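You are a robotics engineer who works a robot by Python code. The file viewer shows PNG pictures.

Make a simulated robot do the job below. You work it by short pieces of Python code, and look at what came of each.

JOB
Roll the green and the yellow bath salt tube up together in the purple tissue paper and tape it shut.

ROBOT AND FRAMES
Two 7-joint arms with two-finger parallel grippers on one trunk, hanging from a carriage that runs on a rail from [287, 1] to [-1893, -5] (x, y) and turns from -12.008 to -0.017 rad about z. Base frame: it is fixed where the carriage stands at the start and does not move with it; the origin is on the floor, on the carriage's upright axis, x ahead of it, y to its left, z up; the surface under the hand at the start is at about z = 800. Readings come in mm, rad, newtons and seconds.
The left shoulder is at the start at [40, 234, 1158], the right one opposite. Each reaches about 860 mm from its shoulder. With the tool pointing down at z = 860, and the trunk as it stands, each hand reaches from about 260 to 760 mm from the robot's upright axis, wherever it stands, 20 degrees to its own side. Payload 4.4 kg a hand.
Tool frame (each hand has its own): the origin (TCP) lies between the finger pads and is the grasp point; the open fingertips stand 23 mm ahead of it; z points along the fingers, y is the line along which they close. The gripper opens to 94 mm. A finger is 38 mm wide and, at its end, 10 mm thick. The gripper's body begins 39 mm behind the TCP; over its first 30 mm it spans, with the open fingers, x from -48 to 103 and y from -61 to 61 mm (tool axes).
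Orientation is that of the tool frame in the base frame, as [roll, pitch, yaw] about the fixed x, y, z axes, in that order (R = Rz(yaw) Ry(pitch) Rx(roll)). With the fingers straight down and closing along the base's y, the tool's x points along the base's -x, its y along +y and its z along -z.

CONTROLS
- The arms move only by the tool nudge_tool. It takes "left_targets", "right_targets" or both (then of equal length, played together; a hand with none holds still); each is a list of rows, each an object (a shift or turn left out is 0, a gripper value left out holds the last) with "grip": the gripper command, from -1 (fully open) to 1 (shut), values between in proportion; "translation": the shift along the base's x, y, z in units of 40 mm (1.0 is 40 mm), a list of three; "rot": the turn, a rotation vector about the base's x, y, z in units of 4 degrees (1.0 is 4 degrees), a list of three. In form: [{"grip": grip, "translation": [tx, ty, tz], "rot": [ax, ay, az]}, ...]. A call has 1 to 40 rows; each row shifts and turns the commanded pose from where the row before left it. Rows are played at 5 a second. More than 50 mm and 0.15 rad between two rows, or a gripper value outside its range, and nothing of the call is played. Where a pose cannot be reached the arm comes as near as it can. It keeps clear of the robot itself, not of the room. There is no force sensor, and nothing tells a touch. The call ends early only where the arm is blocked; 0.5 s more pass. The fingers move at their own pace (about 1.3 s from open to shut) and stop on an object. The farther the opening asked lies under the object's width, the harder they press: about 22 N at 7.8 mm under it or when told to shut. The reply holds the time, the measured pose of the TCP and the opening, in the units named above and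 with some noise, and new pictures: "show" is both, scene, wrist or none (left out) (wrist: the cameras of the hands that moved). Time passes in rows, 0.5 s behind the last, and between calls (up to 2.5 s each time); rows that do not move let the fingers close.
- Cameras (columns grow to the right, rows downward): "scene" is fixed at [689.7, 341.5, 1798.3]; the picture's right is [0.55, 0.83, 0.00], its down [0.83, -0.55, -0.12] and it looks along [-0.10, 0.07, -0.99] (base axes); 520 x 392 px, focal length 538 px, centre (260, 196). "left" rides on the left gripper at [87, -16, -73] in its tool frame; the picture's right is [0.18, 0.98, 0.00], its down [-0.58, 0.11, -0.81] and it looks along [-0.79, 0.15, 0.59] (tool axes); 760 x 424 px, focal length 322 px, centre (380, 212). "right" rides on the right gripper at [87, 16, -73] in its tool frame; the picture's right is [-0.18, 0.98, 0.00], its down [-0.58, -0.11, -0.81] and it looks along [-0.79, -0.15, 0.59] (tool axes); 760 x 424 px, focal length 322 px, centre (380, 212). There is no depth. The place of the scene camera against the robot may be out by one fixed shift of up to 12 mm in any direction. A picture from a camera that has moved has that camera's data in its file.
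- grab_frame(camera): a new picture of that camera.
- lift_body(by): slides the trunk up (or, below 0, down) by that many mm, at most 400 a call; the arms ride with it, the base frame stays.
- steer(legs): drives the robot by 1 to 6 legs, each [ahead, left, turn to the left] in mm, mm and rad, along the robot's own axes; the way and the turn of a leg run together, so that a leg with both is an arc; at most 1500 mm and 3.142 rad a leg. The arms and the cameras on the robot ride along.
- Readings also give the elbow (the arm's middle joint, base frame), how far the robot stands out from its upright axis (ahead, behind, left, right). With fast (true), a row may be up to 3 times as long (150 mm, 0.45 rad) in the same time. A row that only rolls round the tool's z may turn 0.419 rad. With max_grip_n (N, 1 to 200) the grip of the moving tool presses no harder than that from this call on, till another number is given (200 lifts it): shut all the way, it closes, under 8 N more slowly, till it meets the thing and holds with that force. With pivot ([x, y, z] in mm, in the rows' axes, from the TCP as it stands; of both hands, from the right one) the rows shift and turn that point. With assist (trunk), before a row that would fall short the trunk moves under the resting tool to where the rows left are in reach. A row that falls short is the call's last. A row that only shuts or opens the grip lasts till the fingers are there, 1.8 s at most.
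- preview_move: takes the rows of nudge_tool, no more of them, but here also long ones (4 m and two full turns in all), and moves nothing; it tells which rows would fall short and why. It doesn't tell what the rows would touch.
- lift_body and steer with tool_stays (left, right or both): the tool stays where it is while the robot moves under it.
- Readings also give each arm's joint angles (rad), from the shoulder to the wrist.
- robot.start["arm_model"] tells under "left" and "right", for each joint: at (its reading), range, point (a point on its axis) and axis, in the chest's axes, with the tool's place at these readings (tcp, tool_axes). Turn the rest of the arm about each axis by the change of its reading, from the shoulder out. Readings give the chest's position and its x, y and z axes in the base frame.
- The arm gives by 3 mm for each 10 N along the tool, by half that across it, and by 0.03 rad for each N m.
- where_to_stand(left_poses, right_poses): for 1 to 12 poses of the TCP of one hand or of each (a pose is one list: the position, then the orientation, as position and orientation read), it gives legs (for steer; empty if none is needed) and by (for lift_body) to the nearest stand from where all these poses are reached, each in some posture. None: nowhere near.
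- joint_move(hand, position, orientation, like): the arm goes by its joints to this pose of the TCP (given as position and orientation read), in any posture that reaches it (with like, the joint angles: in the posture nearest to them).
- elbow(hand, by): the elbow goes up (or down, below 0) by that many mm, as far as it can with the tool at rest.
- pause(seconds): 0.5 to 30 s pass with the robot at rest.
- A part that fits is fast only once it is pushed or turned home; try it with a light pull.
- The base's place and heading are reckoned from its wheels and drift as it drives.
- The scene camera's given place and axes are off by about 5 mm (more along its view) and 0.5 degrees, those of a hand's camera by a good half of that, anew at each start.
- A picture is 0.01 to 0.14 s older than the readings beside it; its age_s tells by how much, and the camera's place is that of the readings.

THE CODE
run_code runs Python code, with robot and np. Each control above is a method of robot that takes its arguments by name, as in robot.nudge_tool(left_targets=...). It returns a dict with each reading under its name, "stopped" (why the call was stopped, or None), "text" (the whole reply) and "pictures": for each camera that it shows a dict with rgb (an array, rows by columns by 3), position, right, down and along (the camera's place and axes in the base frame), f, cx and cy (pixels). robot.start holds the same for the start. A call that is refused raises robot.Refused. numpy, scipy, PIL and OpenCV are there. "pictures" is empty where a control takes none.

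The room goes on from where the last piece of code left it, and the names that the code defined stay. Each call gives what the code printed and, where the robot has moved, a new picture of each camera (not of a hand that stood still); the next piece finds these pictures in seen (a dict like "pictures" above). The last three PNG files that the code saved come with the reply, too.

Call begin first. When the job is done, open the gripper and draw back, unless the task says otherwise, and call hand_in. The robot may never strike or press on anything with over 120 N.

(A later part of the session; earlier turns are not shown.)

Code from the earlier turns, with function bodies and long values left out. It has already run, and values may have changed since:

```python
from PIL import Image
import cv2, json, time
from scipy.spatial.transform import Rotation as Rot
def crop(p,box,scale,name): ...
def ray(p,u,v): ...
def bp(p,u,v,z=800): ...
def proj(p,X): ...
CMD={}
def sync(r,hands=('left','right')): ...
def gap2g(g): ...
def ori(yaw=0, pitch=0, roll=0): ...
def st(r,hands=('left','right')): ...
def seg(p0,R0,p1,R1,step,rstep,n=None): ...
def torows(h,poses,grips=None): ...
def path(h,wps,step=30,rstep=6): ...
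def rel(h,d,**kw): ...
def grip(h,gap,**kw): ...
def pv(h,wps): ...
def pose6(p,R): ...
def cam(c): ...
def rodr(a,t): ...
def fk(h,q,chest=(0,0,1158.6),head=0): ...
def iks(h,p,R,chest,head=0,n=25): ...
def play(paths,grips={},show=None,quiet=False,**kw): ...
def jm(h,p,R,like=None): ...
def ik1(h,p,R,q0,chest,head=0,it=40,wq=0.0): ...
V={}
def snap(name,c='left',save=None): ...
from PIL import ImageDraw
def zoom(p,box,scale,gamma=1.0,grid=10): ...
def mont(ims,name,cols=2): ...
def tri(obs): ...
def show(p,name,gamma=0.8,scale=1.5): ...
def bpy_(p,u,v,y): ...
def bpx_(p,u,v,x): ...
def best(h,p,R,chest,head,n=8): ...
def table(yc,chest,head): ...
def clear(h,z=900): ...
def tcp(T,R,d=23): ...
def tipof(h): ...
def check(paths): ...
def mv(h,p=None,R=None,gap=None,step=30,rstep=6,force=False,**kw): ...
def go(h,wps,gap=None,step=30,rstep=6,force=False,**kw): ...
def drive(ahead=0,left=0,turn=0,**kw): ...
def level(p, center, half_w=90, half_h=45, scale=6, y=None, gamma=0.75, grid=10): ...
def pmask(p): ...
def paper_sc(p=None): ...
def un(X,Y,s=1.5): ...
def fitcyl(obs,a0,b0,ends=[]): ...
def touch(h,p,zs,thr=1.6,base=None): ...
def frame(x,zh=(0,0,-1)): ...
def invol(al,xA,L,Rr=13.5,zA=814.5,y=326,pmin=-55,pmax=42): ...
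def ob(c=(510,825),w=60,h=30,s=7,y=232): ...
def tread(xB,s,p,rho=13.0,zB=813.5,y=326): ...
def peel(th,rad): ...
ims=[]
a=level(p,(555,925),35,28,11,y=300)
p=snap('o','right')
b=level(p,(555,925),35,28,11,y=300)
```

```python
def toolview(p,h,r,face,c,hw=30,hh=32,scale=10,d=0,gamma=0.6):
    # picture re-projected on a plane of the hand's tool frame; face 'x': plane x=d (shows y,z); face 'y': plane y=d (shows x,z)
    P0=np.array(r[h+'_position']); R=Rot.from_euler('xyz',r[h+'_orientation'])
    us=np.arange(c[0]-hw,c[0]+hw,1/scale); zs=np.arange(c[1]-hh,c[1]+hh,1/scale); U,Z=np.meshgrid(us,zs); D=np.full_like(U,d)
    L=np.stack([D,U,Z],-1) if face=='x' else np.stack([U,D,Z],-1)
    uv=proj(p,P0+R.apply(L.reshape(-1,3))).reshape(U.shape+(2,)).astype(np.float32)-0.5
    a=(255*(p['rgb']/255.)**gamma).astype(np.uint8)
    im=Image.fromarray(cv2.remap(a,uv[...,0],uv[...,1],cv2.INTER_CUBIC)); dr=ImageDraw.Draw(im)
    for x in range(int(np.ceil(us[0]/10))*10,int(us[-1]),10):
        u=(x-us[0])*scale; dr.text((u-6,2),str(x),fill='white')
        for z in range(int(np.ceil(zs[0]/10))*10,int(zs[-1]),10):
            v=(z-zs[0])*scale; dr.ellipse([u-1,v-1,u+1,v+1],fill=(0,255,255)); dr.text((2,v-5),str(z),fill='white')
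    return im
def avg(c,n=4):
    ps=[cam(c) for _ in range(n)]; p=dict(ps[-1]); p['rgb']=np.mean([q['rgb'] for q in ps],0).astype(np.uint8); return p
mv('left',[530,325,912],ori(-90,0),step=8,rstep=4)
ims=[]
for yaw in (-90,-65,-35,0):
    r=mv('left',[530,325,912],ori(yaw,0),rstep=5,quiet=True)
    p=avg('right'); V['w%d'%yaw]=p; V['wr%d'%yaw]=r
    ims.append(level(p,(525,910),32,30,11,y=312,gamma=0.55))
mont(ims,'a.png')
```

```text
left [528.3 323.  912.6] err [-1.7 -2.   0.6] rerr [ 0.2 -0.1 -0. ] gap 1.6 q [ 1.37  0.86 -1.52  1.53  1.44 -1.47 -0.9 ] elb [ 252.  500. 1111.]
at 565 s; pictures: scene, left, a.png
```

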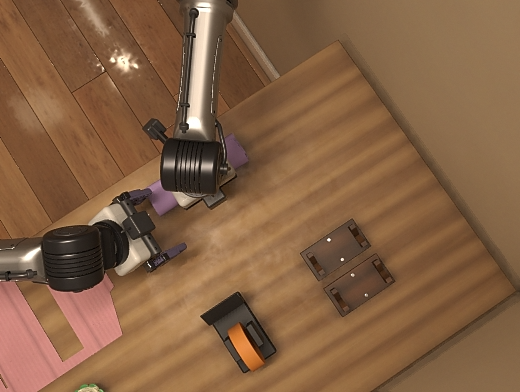

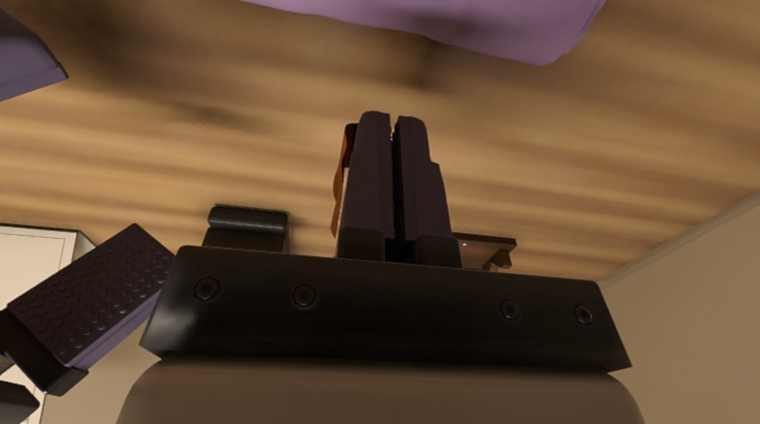

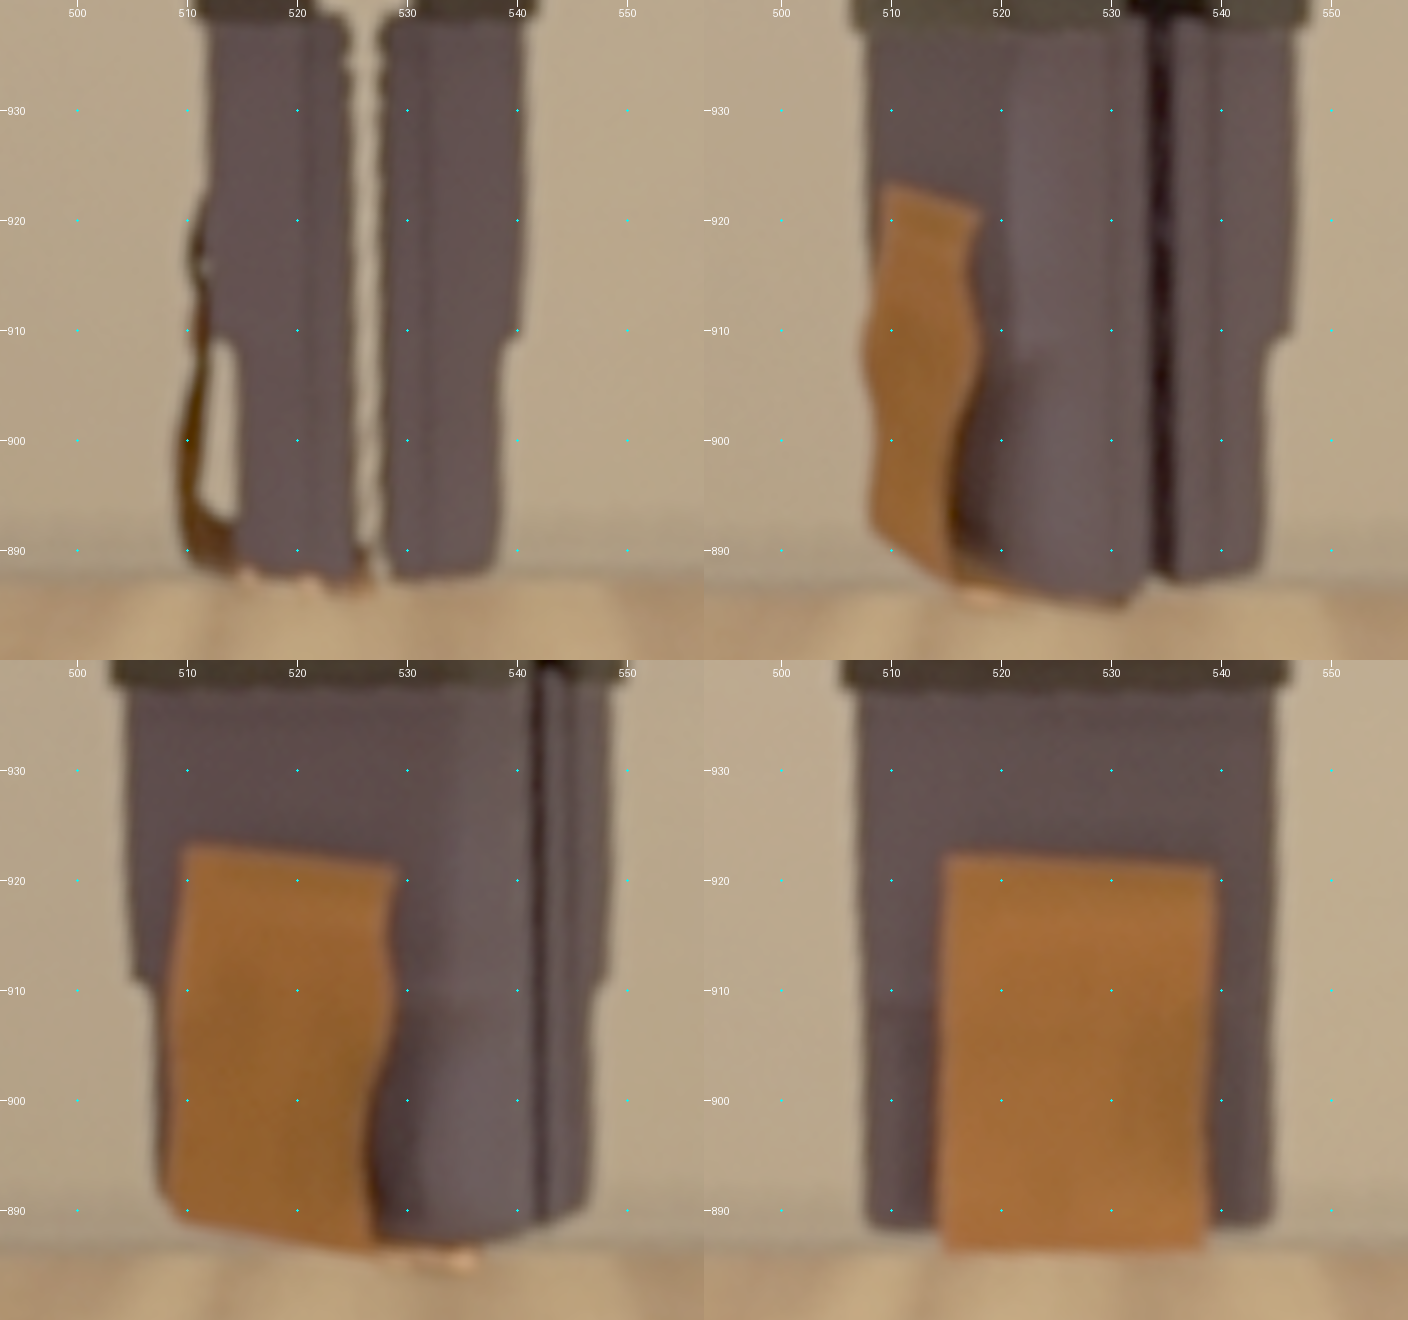

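```python
r=mv('left',[535,325,912],ori(-90,0),rstep=5,quiet=True)
def prof(c=(528,905),y=312): return level(avg('right',3),c,32,30,11,y=y,gamma=0.55)
ims=[prof()]
grip('left',10,max_grip_n=10); ims.append(prof())
robot.pause(seconds=2); ims.append(prof())
grip('left',24); robot.pause(seconds=2); ims.append(prof())
mont(ims,'a.png')
```

```text
left [532.8 324.9 913.1] err [-2.2 -0.1  1.1] rerr [-0.1 -0.  -0. ] gap 9.3 q [ 1.38  0.85 -1.52  1.51  1.45 -1.47 -0.92] elb [ 259.  496. 1110.]
left [532.8 324.9 913.1] err [-2.2 -0.1  1.1] rerr [-0.1 -0.  -0. ] gap 24.0 q [ 1.38  0.85 -1.52  1.51  1.45 -1.47 -0.92] elb [ 259.  496. 1110.]
at 575 s; pictures: scene, left, a.png
```

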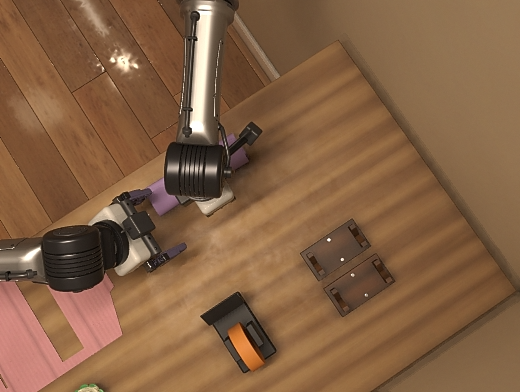

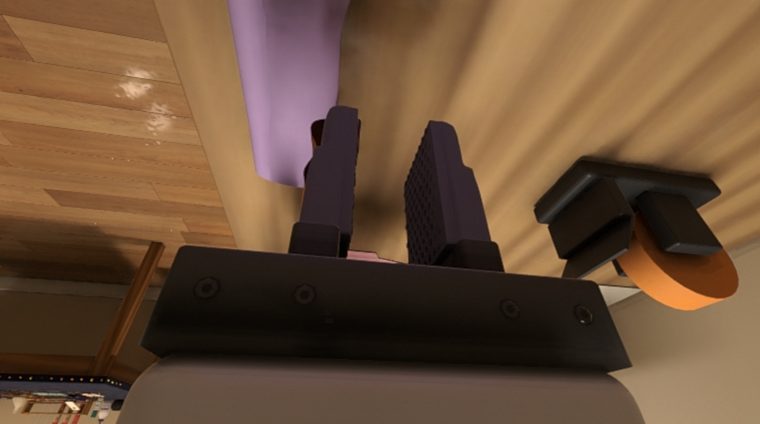

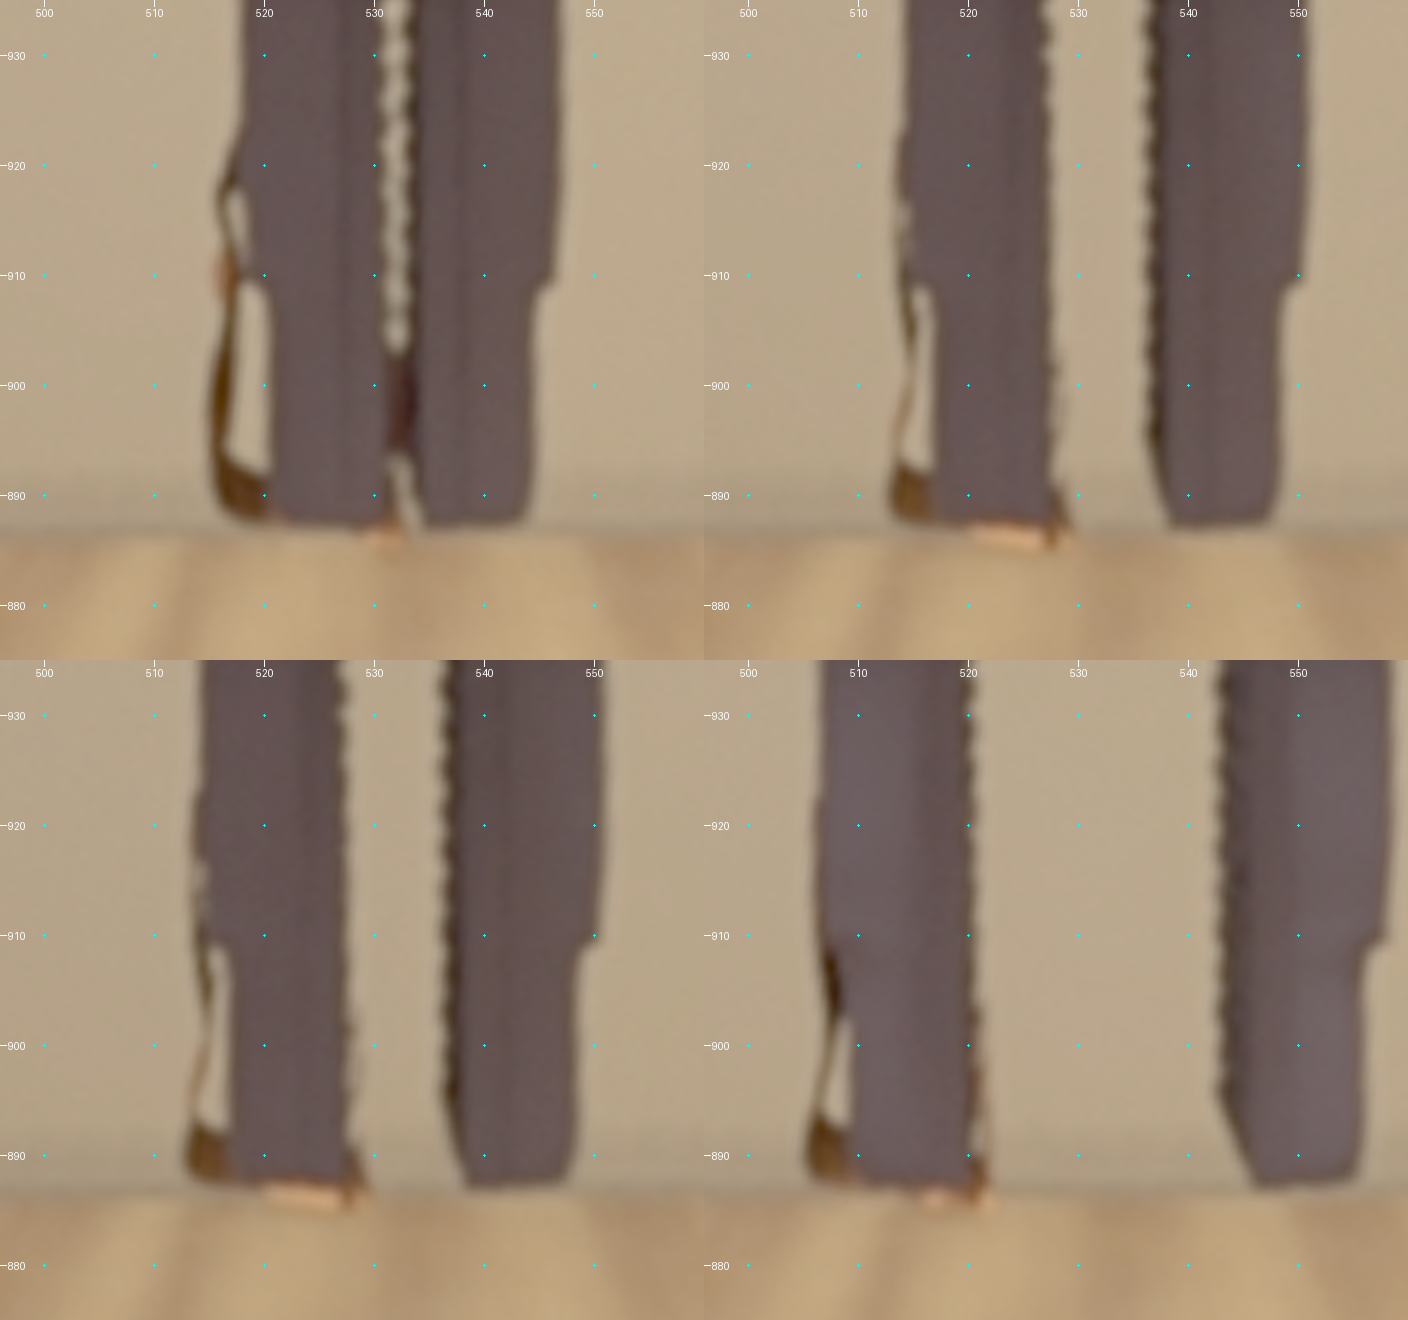

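```python
grip('left',0,max_grip_n=5)
RL=ori(0,0,-40); RR=ori(90,0,50)
aa=RL.apply([0,0,1]); nn=-RL.apply([0,1,0]); TL=np.array([520,255,905.])
mv('right',[520,130,960],RR,step=15)
mv('left',[525,320,935],ori(0,0,-20),quiet=True,rstep=5)
mv('left',tcp(TL,RL),RL,step=15,rstep=5)
def Rpose(out,al=1.0,dx=0): return tcp(TL+nn*(11+out)+aa*al+[dx,0,0],RR)
pv('right',[(Rpose(0),RR)])
mv('right',Rpose(22),RR,gap=34,step=10)
show(snap('u1','right'),'a.png',0.7); show(snap('u2','left'),'b.png',0.7)
```

```text
left [532.8 325.  913.1] err [-2.2  0.   1.1] rerr [-0.1 -0.   0. ] gap 1.5 q [ 1.38  0.85 -1.52  1.51  1.45 -1.47 -0.92] elb [ 259.  496. 1110.]
right [521.4 132.1 960.1] err [1.4 2.1 0.1] rerr [ 0.1 -0.1 -0.3] gap 94.0 q [ 1.19  0.18 -1.23  1.36  1.57 -0.96 -0.57] elb [ 347. -265. 1024.]
left [519.1 268.2 922.2] err [-0.9 -1.6 -0.4] rerr [ 0.1 -0.3 -0.1] gap 1.7 q [ 1.18  0.92 -1.3   1.51  1.97 -1.18  0.41] elb [ 223.  515. 1071.]
every row is in reach
right [519.2 213.9 940.7] err [-0.8  2.4  0.5] rerr [ 0.   0.1 -0.1] gap 33.4 q [ 1.18 -0.04 -1.27  1.13  1.55 -0.91 -0.62] elb [ 345. -188. 1025.]
at 586 s; pictures: scene, right, left, a.png, b.png
```

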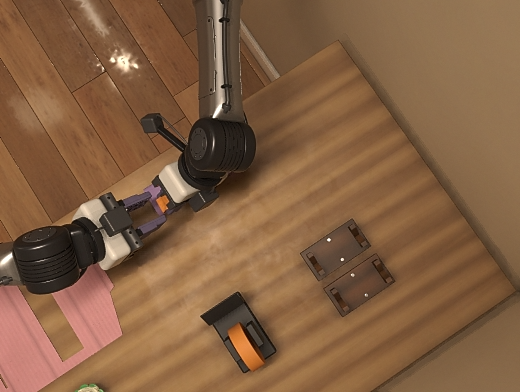

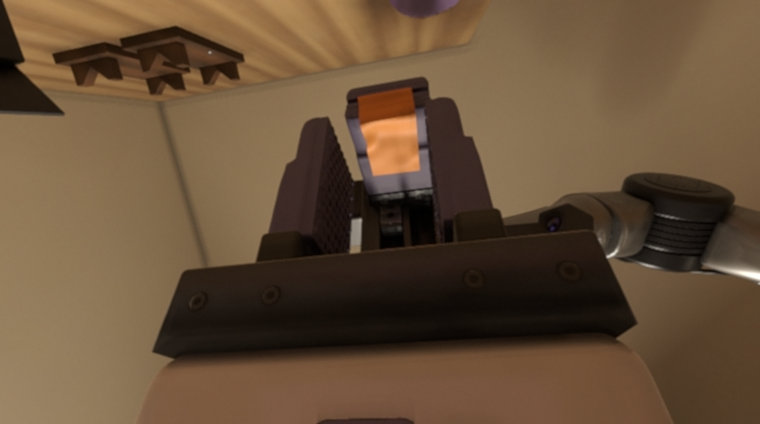

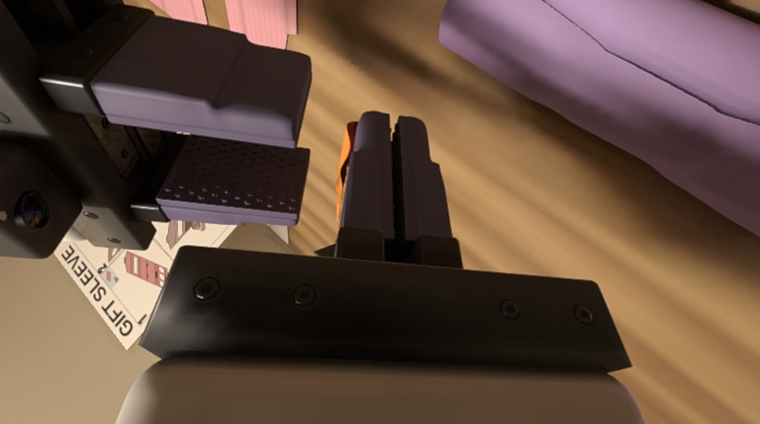

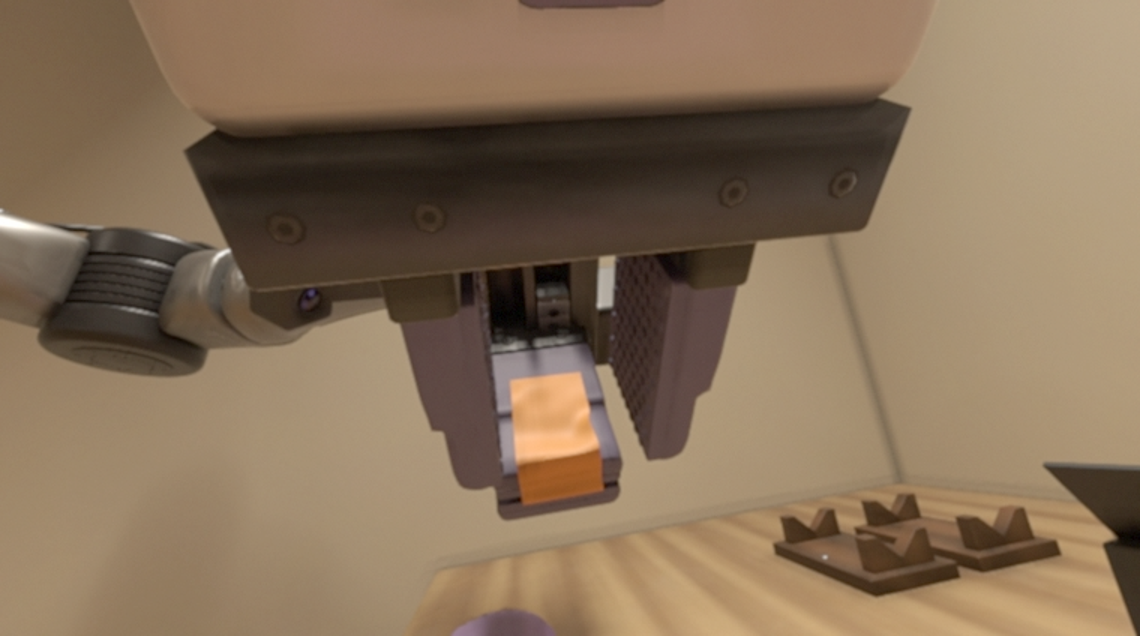

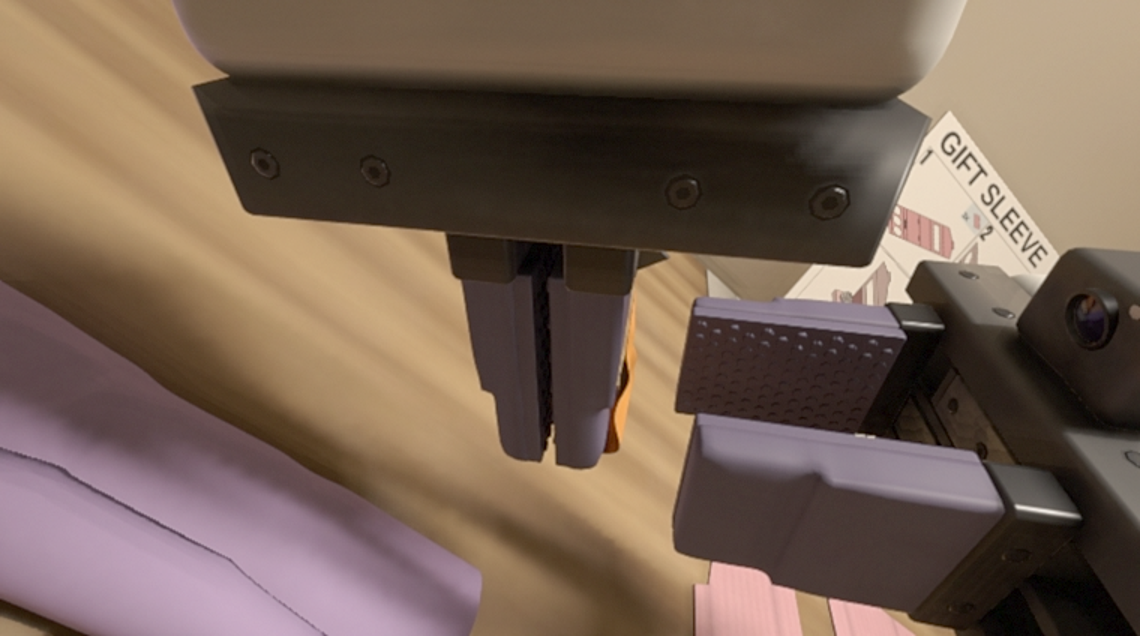

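```python
CT={'left':dict(position=np.array([87,-16,-73.]),right=np.array([0.184,0.983,0]),down=np.array([-0.581,0.108,-0.807]),along=np.array([-0.793,0.149,0.591])),
    'right':dict(position=np.array([87,16,-73.]),right=np.array([-0.184,0.983,0]),down=np.array([-0.581,-0.108,-0.807]),along=np.array([-0.793,-0.149,0.591]))}
def tcam(p,h):
    q=dict(p); q.update(CT[h]); q['position']=CT[h]['position']+[-0.5,0,0]; return q
def tview(p,h,axis,d,c,hw=30,hh=30,scale=12,gamma=0.6):
    q=tcam(p,h); us=np.arange(c[0]-hw,c[0]+hw,1/scale); vs=np.arange(c[1]-hh,c[1]+hh,1/scale); U,W=np.meshgrid(us,vs); D=np.full_like(U,d)
    L={'x':np.stack([D,U,W],-1),'y':np.stack([U,D,W],-1),'z':np.stack([W,U,D],-1)}[axis]
    uv=proj(q,L.reshape(-1,3)).reshape(U.shape+(2,)).astype(np.float32)-0.5
    a=(255*(p['rgb']/255.)**gamma).astype(np.uint8)
    im=Image.fromarray(cv2.remap(a,uv[...,0],uv[...,1],cv2.INTER_CUBIC)); dr=ImageDraw.Draw(im)
    for x in range(int(np.ceil(us[0]/5))*5,int(us[-1]),5):
        u=(x-us[0])*scale; dr.text((u-6,2),str(x),fill='white')
        for z in range(int(np.ceil(vs[0]/5))*5,int(vs[-1]),5):
            v=(z-vs[0])*scale; dr.ellipse([u-1,v-1,u+1,v+1],fill=(0,255,255)); dr.text((2,v-5),str(z),fill='white')
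    return im
r=mv('right',Rpose(12),RR,step=4)
pl=avg('left'); pr=avg('right')
mont([tview(pl,'left','x',-17,(-15,15),25,30),tview(pl,'left','x',18,(-15,15),25,30),tview(pr,'right','z',23,(0,0),25,30),tview(pr,'right','z',30,(0,0),25,30)],'a.png')
```

```text
right [520.4 220.2 934.7] err [0.4 1.1 0.9] rerr [-0.   0.1  0.1] gap 33.4 q [ 1.18 -0.06 -1.27  1.09  1.55 -0.9  -0.64] elb [ 344. -176. 1025.]
at 587 s; pictures: scene, right, a.png
```

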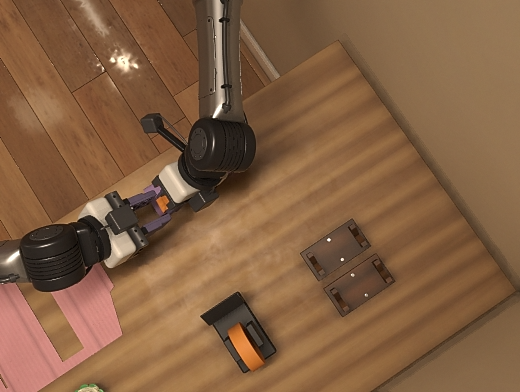

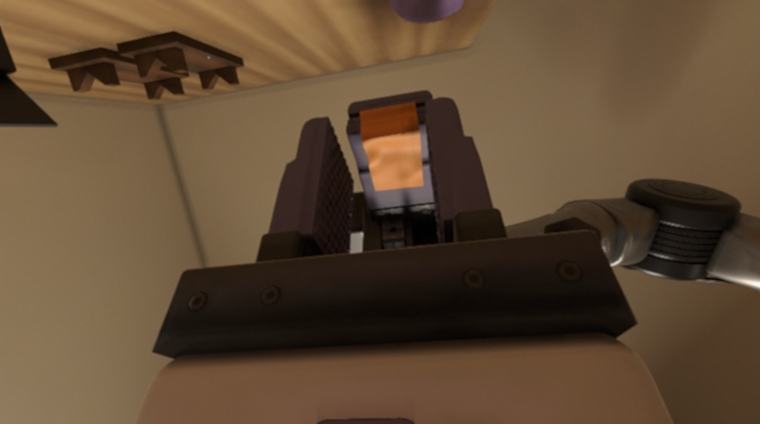

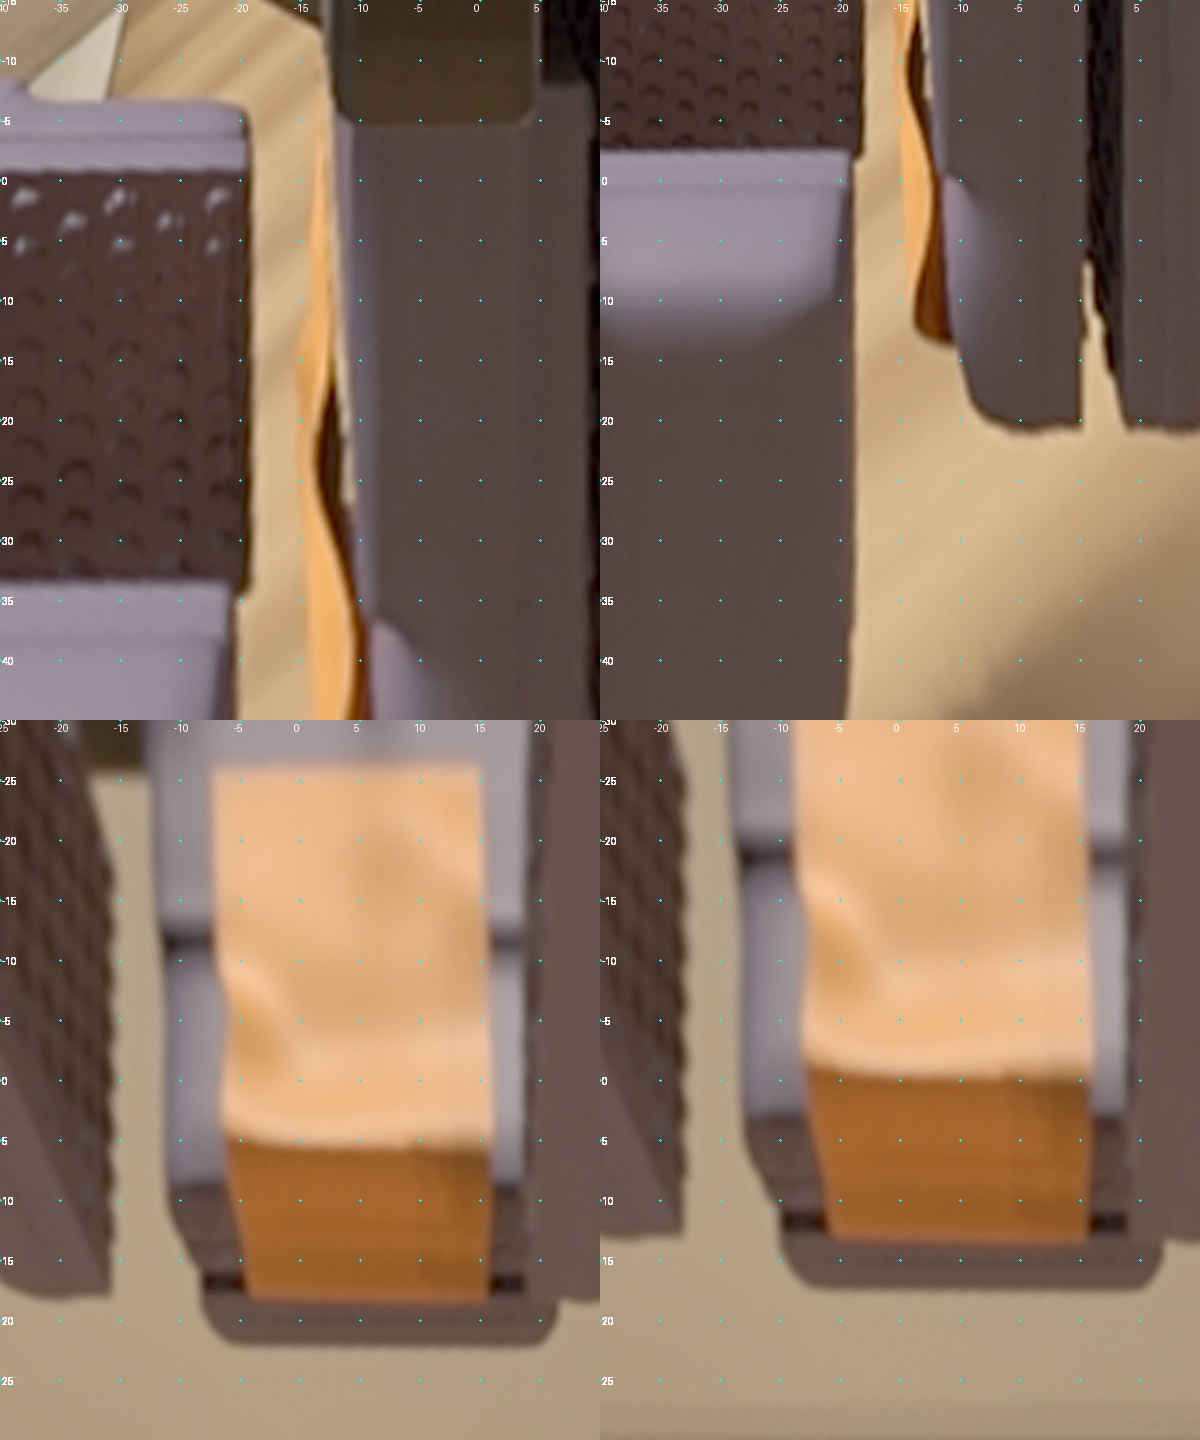

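```python
def both():
    pl=avg('left',3); pr=avg('right',3)
    return [tview(pl,'left','x',18,(-12,10),22,22),tview(pr,'right','z',22,(0,-5),22,22)]
r=mv('right',Rpose(7,2.5,-2.8),RR,step=2)
ims=both()
r=mv('right',Rpose(3.5,2.5,-2.8),RR,step=1.5)
ims+=both()
mont(ims,'a.png')
```

```text
right [518.6 223.  929.7] err [1.4 1.  0.3] rerr [-0.   0.1  0.1] gap 33.4 q [ 1.17 -0.07 -1.27  1.09  1.54 -0.9  -0.63] elb [ 344. -178. 1023.]
right [517.6 226.9 928.8] err [0.4 2.2 1.6] rerr [ 0.   0.1 -0.1] gap 33.4 q [ 1.17 -0.08 -1.27  1.07  1.54 -0.9  -0.64] elb [ 342. -174. 1023.]
at 589 s; pictures: scene, right, a.png
```

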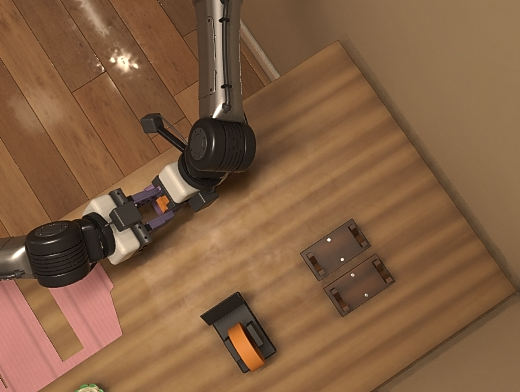

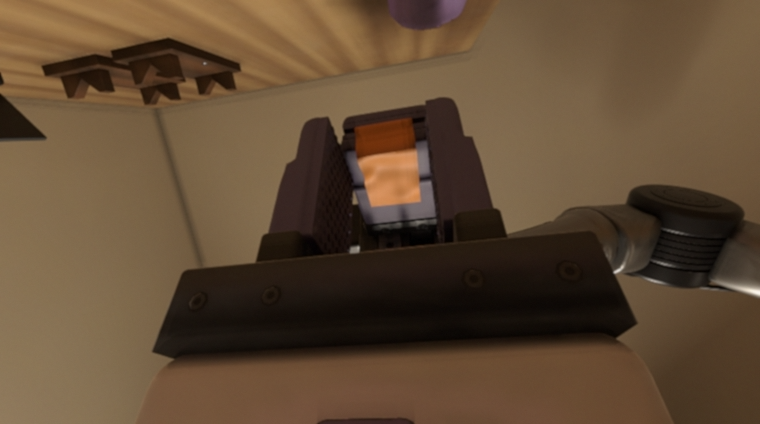

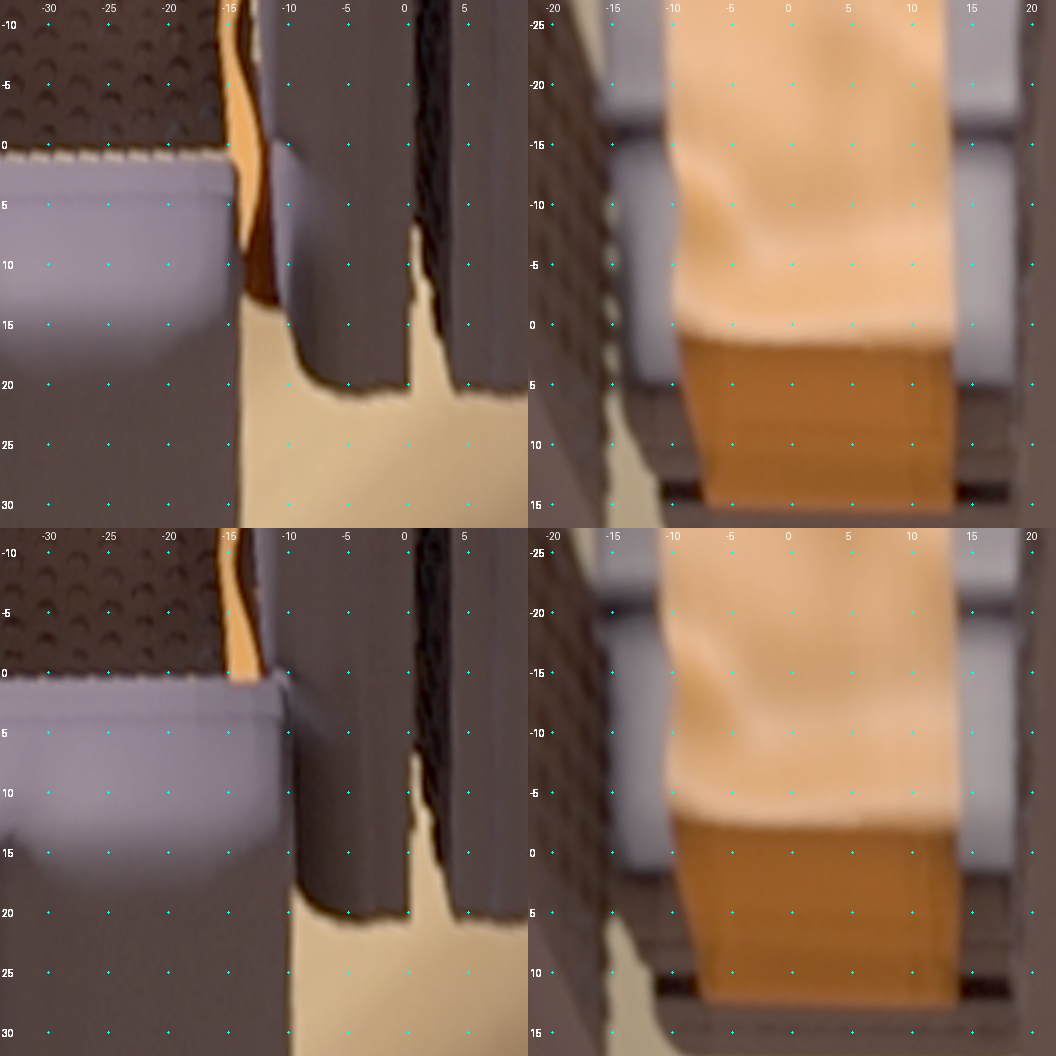

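```python
import inspect
print(CMD)
both()
```

```text
{'left': [array([520.        , 269.78411502, 922.61902219]), Rotation.from_matrix(array([[-1.        ,  0.        ,  0.        ],
                            [ 0.        ,  0.76604444, -0.64278761],
                            [-0.        , -0.64278761, -0.76604444]]))], 'right': [array([517.2       , 224.66636436, 927.18942426]), Rotation.from_matrix(array([[-1.66533454e-16, -1.00000000e+00,  1.11022302e-16],
                            [-6.42787610e-01,  1.66533454e-16,  7.66044443e-01],
                            [-7.66044443e-01,  1.11022302e-16, -6.42787610e-01]]))]}
at 589 s; pictures: none, as the robot has not moved
```

```python
mont(both(),'b.png',2)
show(avg('left',3),'l.png',0.7); show(avg('right',3),'r.png',0.7)
```

```text
at 589 s; pictures: b.png, l.png, r.png
```

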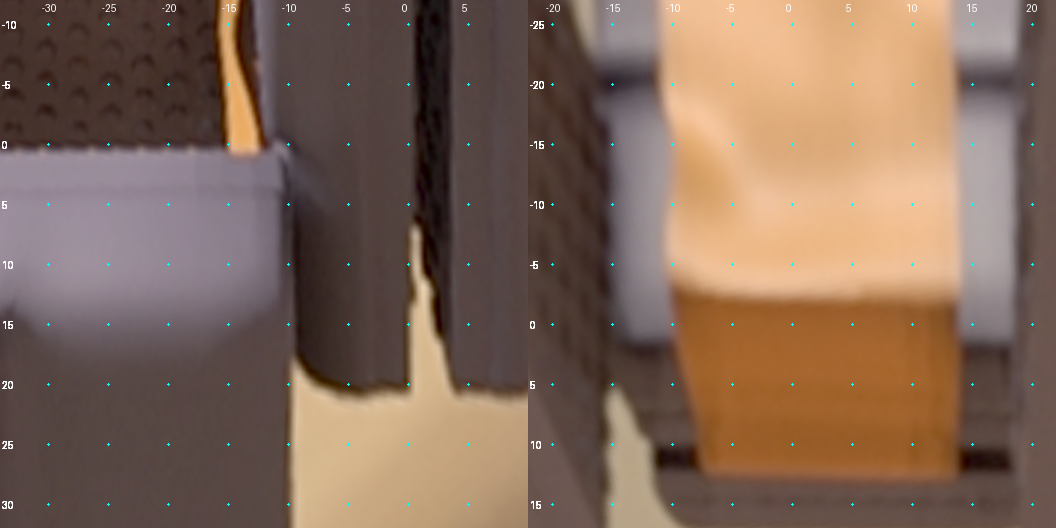

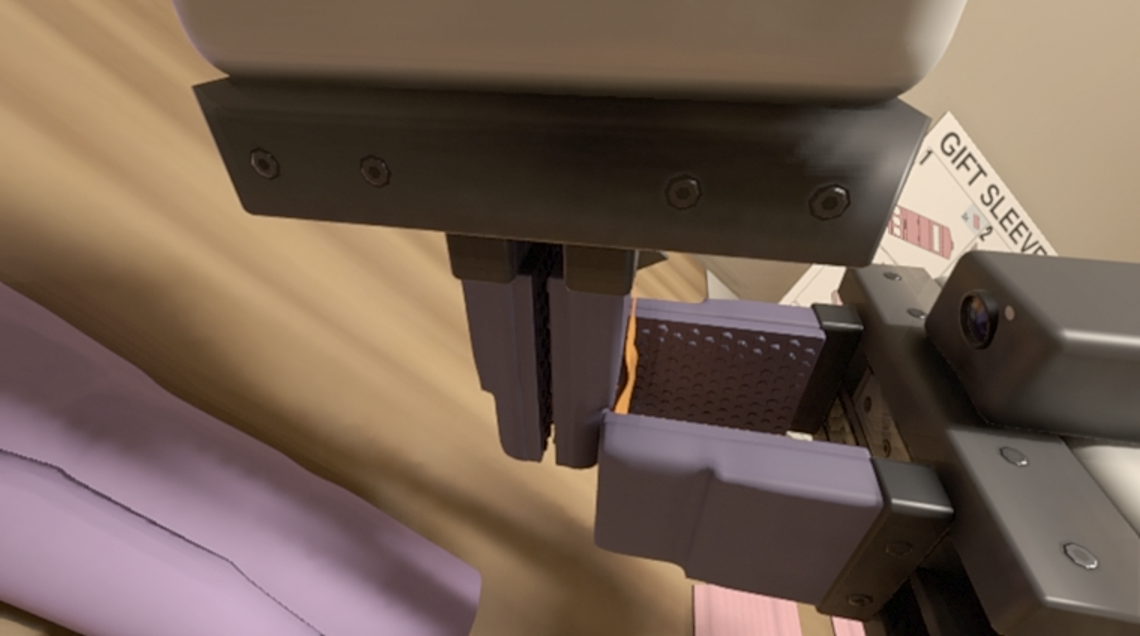

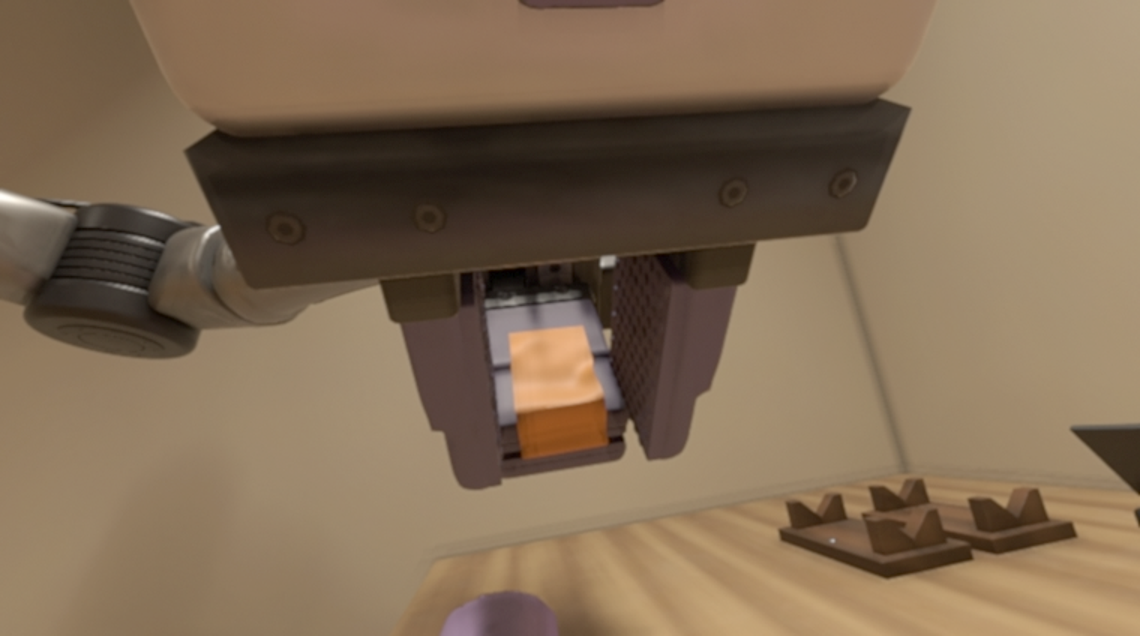

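```python
grip('right',27,max_grip_n=3)
mont(both(),'b.png',2)
```

```text
right [517.6 226.8 928.7] err [0.4 2.1 1.5] rerr [ 0.   0.  -0.1] gap 27.9 q [ 1.17 -0.08 -1.27  1.07  1.54 -0.9  -0.64] elb [ 342. -174. 1023.]
at 590 s; pictures: scene, right, b.png
```

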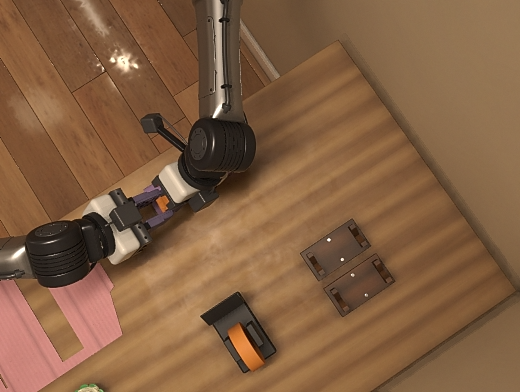

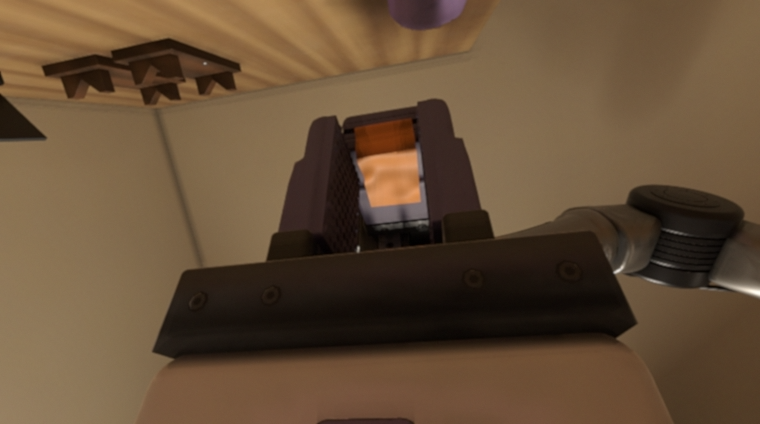

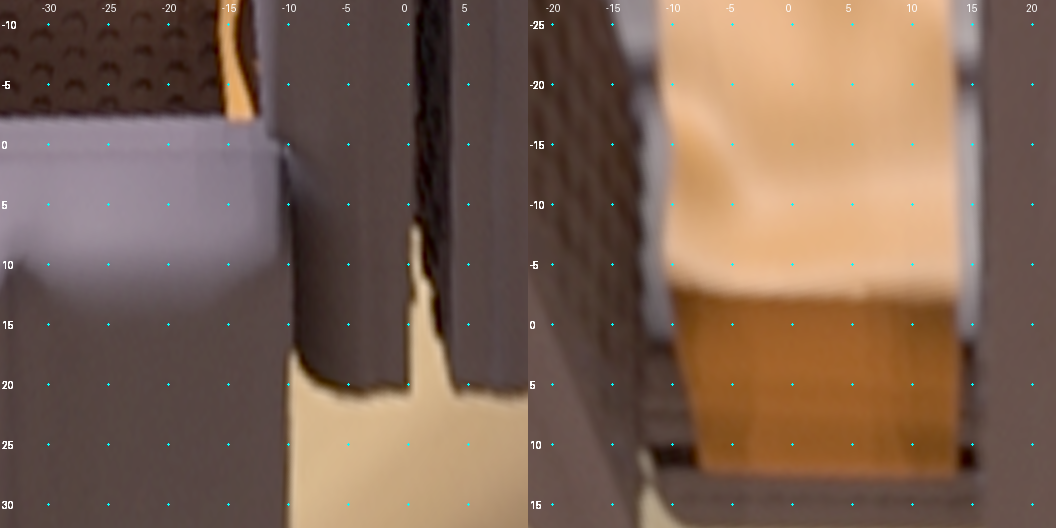

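```python
grip('right',21.5,max_grip_n=3)
mont(both(),'b.png',2)
```

```text
right [517.5 226.8 928.7] err [0.3 2.1 1.5] rerr [ 0.   0.1 -0.1] gap 25.9 q [ 1.17 -0.08 -1.27  1.07  1.54 -0.9  -0.64] elb [ 342. -174. 1023.]
at 590 s; pictures: scene, b.png
```

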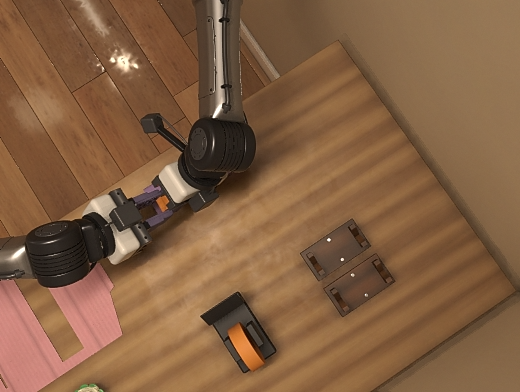

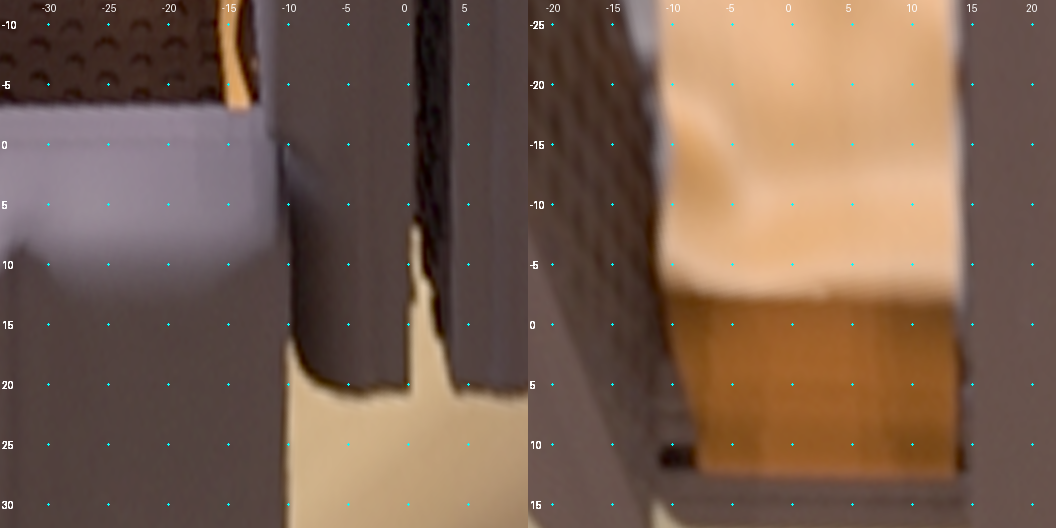

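```python
r=robot.pause(seconds=1.0); st(r,['right','left'])
mont(both(),'b.png',2)
```

```text
right [517.5 226.8 928.7] err [0.3 2.1 1.5] rerr [ 0.   0.1 -0.1] gap 25.9 q [ 1.17 -0.08 -1.27  1.07  1.54 -0.9  -0.64] elb [ 342. -174. 1023.]
left [518.1 268.6 922.3] err [-1.9 -1.2 -0.3] rerr [-0.1  0.  -0. ] gap 1.7 q [ 1.18  0.92 -1.29  1.5   1.98 -1.18  0.4 ] elb [ 223.  515. 1071.]
at 591 s; pictures: scene, b.png
```

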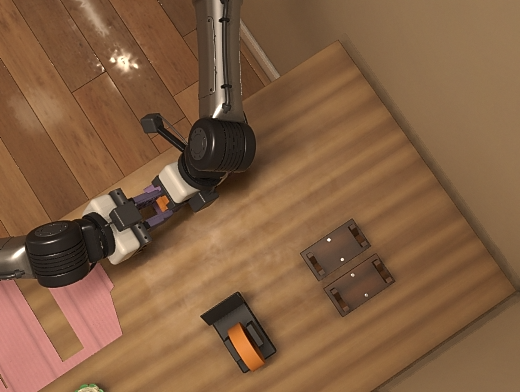

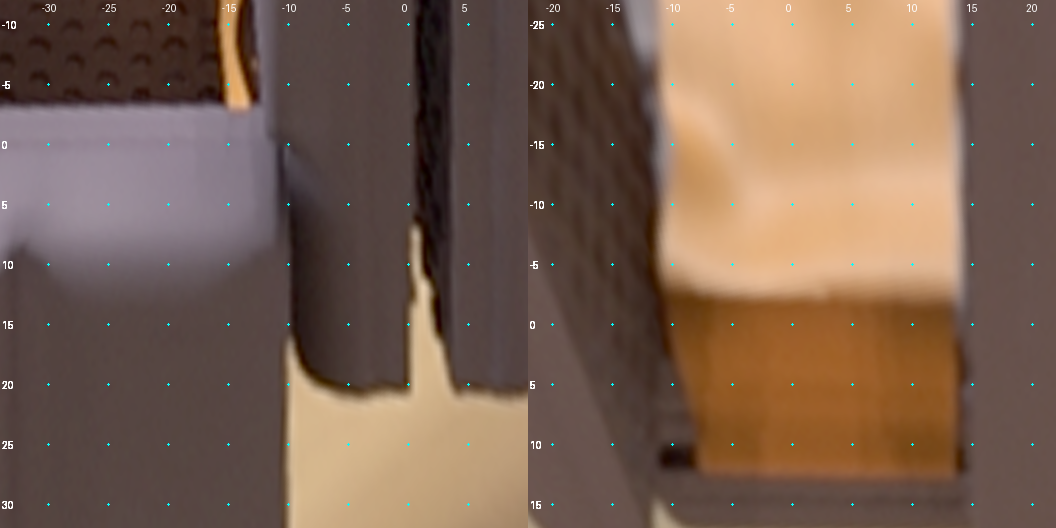

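```python
def rotabout(h,piv,deg,shift=(0,0,0),n=None):
    p0,R0_=CMD[h]; n=n or max(2,int(abs(deg)/2)); out=[]
    for i in range(1,n+1):
        Q=Rot.from_euler('x',deg*i/n,degrees=True)
        out.append((piv+Q.apply(p0-piv)+np.array(shift)*i/n,Q*R0_))
    return out
print(Rot.from_euler('x',90,degrees=True).apply(nn),aa)
piv=TL+nn*13.5
pa={'right':rotabout('right',piv,15,nn*1.0)}
print(check(pa)); play(pa)
mont(both(),'b.png',2); show(avg('left',3),'l.png',0.7); show(avg('right',3),'r.png',0.7)
```

```text
[ 0.         -0.64278761 -0.76604444] [ 0.         -0.64278761 -0.76604444]
True
right [518.4 222.5 923. ] err [1.2 1.4 0.8] rerr [ 0.1 -0.  -0. ] gap 23.9 q [ 1.02 -0.05 -1.13  1.1   1.65 -0.78 -0.88] elb [ 320. -183.  977.]
at 594 s; pictures: scene, right, b.png, l.png, r.png
```

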